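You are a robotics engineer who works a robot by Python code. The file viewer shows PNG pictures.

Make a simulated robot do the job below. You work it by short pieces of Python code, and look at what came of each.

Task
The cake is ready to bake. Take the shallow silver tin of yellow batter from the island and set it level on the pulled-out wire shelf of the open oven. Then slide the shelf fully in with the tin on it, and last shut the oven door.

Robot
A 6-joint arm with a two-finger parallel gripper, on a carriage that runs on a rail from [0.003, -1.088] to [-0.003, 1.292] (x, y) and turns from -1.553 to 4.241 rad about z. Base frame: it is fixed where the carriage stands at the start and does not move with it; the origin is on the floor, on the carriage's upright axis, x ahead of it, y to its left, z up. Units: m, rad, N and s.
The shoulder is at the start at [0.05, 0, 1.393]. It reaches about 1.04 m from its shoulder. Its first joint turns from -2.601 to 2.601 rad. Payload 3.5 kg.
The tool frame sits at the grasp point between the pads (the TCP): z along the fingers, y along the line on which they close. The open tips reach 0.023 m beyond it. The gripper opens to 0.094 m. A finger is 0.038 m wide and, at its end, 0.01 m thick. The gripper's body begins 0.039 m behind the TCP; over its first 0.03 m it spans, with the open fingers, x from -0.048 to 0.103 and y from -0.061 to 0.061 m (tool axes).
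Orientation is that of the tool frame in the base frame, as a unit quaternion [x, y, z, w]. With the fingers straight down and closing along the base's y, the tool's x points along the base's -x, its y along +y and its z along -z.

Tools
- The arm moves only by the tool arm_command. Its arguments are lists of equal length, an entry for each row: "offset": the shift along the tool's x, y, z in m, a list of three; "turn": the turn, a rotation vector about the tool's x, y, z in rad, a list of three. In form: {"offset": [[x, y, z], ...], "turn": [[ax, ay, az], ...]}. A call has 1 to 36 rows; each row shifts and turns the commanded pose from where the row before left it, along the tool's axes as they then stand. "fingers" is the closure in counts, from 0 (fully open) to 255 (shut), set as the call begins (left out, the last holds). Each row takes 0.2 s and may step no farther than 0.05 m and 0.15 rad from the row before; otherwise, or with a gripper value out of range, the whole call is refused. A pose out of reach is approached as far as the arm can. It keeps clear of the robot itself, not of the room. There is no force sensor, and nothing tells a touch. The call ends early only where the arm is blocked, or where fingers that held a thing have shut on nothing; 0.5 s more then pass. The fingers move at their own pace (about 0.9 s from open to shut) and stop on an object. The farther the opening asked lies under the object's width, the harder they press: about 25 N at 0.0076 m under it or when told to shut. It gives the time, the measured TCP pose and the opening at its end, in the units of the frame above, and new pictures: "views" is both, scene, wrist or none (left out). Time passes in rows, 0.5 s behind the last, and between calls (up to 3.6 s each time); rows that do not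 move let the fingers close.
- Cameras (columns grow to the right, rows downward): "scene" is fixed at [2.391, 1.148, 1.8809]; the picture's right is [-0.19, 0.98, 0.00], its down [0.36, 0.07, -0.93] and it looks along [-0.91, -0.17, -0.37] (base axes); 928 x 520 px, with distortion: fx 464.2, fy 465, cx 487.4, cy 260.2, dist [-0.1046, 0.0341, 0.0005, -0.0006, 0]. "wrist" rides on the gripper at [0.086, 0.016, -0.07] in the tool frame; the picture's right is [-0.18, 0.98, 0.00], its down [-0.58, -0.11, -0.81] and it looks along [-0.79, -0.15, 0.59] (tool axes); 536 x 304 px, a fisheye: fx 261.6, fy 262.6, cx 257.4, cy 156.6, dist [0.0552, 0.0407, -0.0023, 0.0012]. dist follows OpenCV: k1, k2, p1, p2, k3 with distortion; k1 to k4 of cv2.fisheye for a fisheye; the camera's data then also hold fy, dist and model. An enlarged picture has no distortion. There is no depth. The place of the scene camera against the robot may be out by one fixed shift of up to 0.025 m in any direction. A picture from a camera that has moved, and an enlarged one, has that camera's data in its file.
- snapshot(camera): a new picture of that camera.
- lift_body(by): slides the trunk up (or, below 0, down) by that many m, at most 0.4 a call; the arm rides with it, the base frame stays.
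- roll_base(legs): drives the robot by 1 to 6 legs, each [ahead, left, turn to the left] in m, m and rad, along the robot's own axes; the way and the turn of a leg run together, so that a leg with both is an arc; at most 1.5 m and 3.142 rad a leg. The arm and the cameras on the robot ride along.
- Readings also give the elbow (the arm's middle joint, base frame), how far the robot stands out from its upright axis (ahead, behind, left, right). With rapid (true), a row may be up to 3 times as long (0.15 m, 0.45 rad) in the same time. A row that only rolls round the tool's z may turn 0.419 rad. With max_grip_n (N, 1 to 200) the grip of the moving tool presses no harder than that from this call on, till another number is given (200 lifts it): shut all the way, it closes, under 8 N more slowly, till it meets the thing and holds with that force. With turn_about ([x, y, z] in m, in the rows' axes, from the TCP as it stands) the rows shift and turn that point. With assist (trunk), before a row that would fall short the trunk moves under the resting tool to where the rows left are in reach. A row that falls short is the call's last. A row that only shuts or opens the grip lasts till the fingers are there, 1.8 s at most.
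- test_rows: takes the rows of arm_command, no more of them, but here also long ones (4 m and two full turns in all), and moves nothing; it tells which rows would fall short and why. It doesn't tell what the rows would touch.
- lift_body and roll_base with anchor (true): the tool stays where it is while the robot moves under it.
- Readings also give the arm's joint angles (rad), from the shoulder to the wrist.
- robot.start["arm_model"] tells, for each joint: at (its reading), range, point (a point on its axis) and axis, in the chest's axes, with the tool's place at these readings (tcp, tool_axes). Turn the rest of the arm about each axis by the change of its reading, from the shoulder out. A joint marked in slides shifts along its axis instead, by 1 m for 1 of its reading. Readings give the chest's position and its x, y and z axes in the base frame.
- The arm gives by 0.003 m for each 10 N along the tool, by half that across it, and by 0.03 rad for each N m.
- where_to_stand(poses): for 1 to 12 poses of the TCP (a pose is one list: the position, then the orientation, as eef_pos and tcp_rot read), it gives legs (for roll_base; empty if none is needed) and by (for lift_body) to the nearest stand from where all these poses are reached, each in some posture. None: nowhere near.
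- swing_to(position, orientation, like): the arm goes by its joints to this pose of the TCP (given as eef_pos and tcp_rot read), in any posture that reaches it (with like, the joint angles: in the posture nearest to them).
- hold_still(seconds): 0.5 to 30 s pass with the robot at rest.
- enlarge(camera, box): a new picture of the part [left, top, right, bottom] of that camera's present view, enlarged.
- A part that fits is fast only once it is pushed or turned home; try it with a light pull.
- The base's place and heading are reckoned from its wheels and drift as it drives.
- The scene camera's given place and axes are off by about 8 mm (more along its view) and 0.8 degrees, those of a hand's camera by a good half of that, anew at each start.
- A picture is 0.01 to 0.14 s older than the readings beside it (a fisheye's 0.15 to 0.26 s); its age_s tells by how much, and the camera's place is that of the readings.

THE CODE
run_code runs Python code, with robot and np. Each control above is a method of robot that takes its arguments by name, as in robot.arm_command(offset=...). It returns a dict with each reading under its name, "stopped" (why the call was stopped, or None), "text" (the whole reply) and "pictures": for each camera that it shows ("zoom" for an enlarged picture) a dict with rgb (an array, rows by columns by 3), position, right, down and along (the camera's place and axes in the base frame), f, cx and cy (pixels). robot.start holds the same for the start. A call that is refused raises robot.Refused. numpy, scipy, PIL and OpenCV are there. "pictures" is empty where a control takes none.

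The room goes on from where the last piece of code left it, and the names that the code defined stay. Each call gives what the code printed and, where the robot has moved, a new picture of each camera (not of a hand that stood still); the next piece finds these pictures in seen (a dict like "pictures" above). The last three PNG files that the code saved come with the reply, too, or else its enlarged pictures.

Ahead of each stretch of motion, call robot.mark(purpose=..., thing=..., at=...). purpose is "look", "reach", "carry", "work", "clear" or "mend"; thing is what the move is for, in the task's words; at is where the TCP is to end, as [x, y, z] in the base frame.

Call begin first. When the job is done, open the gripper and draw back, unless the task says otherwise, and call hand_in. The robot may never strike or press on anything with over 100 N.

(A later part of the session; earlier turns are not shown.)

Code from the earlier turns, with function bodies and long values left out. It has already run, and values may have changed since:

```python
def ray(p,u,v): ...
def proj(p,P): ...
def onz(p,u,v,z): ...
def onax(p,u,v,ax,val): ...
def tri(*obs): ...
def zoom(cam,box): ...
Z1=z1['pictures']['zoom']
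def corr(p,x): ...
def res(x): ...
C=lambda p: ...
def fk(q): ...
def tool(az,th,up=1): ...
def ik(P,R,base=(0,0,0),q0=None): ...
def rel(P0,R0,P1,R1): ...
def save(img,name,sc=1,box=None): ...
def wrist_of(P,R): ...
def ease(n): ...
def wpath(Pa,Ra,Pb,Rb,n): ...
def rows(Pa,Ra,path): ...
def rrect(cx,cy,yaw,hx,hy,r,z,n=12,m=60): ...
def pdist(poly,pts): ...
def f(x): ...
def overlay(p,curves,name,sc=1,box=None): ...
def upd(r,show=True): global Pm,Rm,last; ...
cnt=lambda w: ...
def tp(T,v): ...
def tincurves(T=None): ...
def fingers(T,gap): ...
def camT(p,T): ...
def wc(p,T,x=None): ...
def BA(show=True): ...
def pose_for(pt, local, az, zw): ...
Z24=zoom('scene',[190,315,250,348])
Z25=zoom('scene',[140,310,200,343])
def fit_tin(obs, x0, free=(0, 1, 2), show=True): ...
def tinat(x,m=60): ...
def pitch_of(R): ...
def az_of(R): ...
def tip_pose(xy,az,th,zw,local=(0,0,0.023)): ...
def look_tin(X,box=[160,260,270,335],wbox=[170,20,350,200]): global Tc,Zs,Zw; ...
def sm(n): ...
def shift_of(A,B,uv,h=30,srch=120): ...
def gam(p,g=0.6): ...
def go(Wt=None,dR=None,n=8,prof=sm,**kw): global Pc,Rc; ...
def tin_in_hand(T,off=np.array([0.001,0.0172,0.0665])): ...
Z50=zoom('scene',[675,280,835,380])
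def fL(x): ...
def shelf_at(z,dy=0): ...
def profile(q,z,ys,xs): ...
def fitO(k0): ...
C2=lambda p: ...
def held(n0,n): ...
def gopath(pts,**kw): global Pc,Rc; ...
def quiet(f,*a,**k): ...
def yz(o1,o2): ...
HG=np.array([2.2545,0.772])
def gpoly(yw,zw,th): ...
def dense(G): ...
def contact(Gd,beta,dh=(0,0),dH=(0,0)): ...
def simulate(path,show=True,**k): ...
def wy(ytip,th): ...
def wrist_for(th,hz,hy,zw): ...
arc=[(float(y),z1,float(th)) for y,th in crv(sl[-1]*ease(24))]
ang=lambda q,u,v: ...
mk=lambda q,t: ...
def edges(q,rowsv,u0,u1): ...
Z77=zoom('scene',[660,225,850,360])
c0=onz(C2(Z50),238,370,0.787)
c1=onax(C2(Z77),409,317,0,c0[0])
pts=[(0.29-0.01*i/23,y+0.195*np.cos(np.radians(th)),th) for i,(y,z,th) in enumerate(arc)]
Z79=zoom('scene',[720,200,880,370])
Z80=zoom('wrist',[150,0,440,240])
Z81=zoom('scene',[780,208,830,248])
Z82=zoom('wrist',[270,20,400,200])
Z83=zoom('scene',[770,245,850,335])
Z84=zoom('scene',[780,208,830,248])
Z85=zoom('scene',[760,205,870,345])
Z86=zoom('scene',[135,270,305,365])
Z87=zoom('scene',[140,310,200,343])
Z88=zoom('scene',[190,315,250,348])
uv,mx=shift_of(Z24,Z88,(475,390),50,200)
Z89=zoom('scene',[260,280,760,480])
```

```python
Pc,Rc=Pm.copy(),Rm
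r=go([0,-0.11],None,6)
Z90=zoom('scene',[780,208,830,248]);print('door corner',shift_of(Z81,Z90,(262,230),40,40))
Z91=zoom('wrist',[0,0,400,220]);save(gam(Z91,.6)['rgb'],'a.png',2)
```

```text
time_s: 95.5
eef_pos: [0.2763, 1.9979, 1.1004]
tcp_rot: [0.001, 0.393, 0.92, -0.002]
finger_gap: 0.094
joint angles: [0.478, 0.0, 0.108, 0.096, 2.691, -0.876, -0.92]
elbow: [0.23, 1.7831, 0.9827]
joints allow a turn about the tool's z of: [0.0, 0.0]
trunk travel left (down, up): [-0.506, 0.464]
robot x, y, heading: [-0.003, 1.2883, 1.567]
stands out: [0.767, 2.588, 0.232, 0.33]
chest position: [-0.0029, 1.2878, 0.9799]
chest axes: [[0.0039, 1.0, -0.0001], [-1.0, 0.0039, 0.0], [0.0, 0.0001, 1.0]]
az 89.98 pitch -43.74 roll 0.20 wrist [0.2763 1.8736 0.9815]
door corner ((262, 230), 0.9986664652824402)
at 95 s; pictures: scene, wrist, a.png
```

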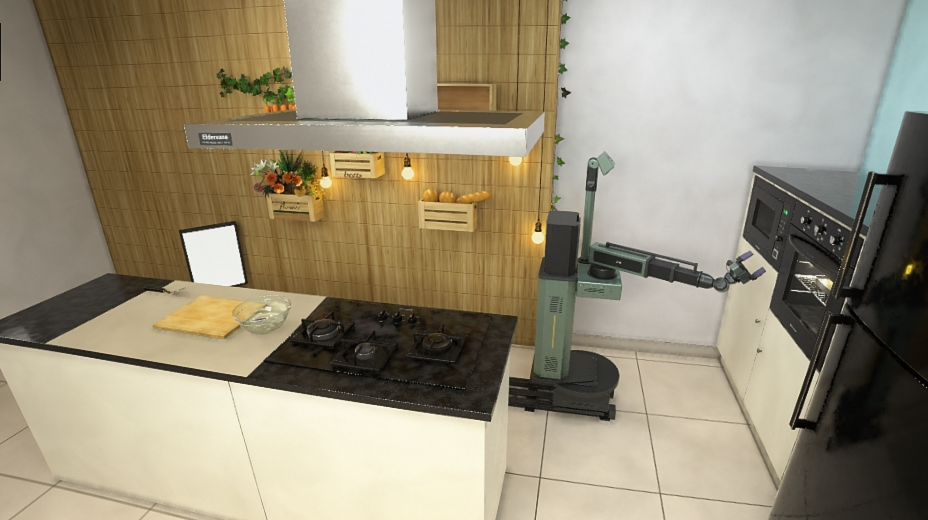

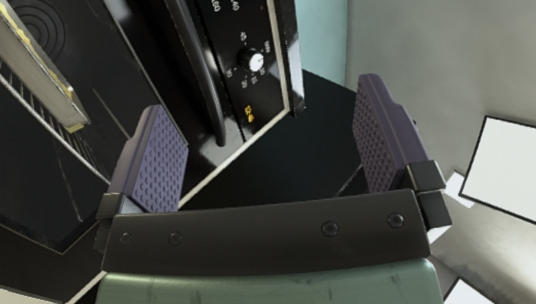

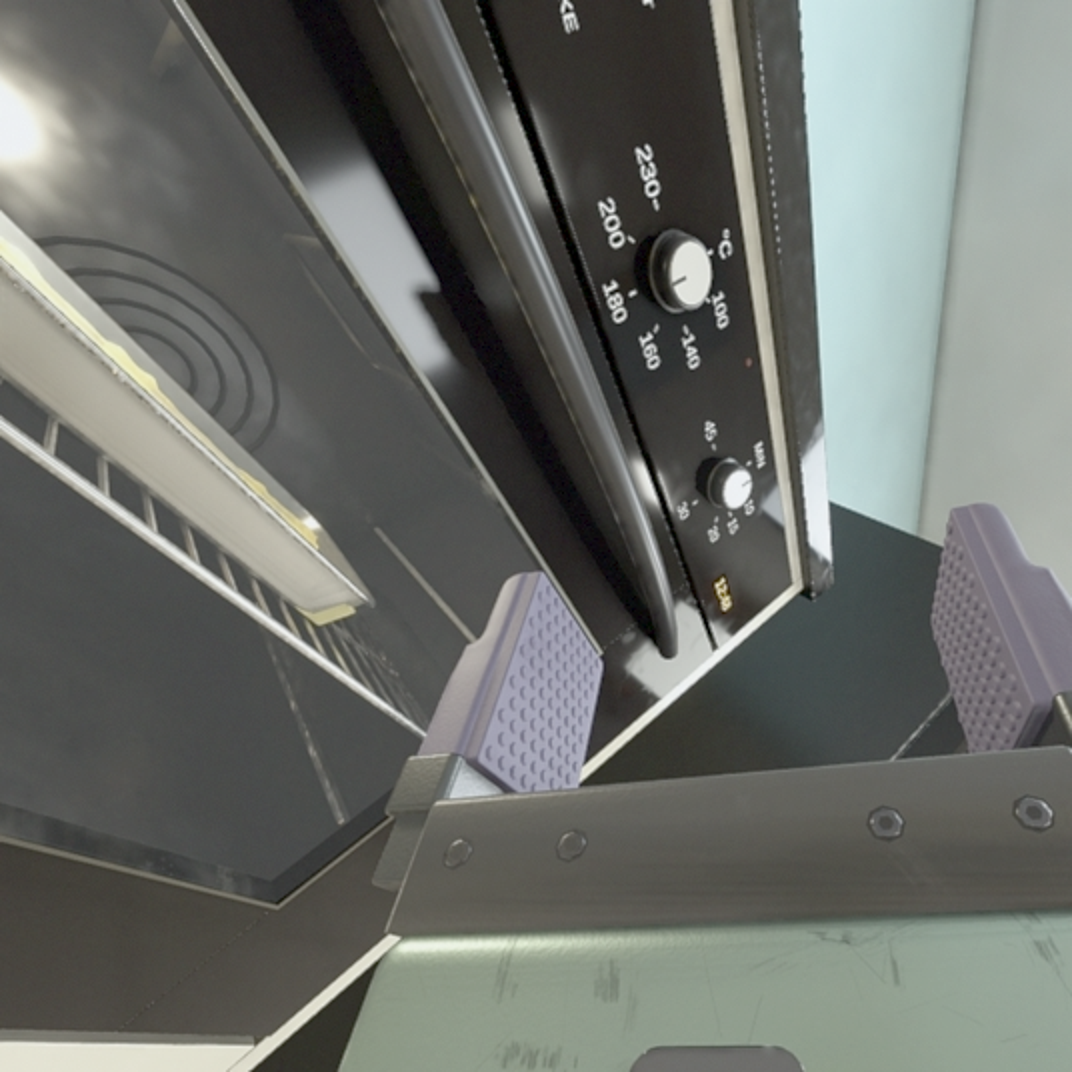

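Request:
hand_in()

```text
Handed in.
```

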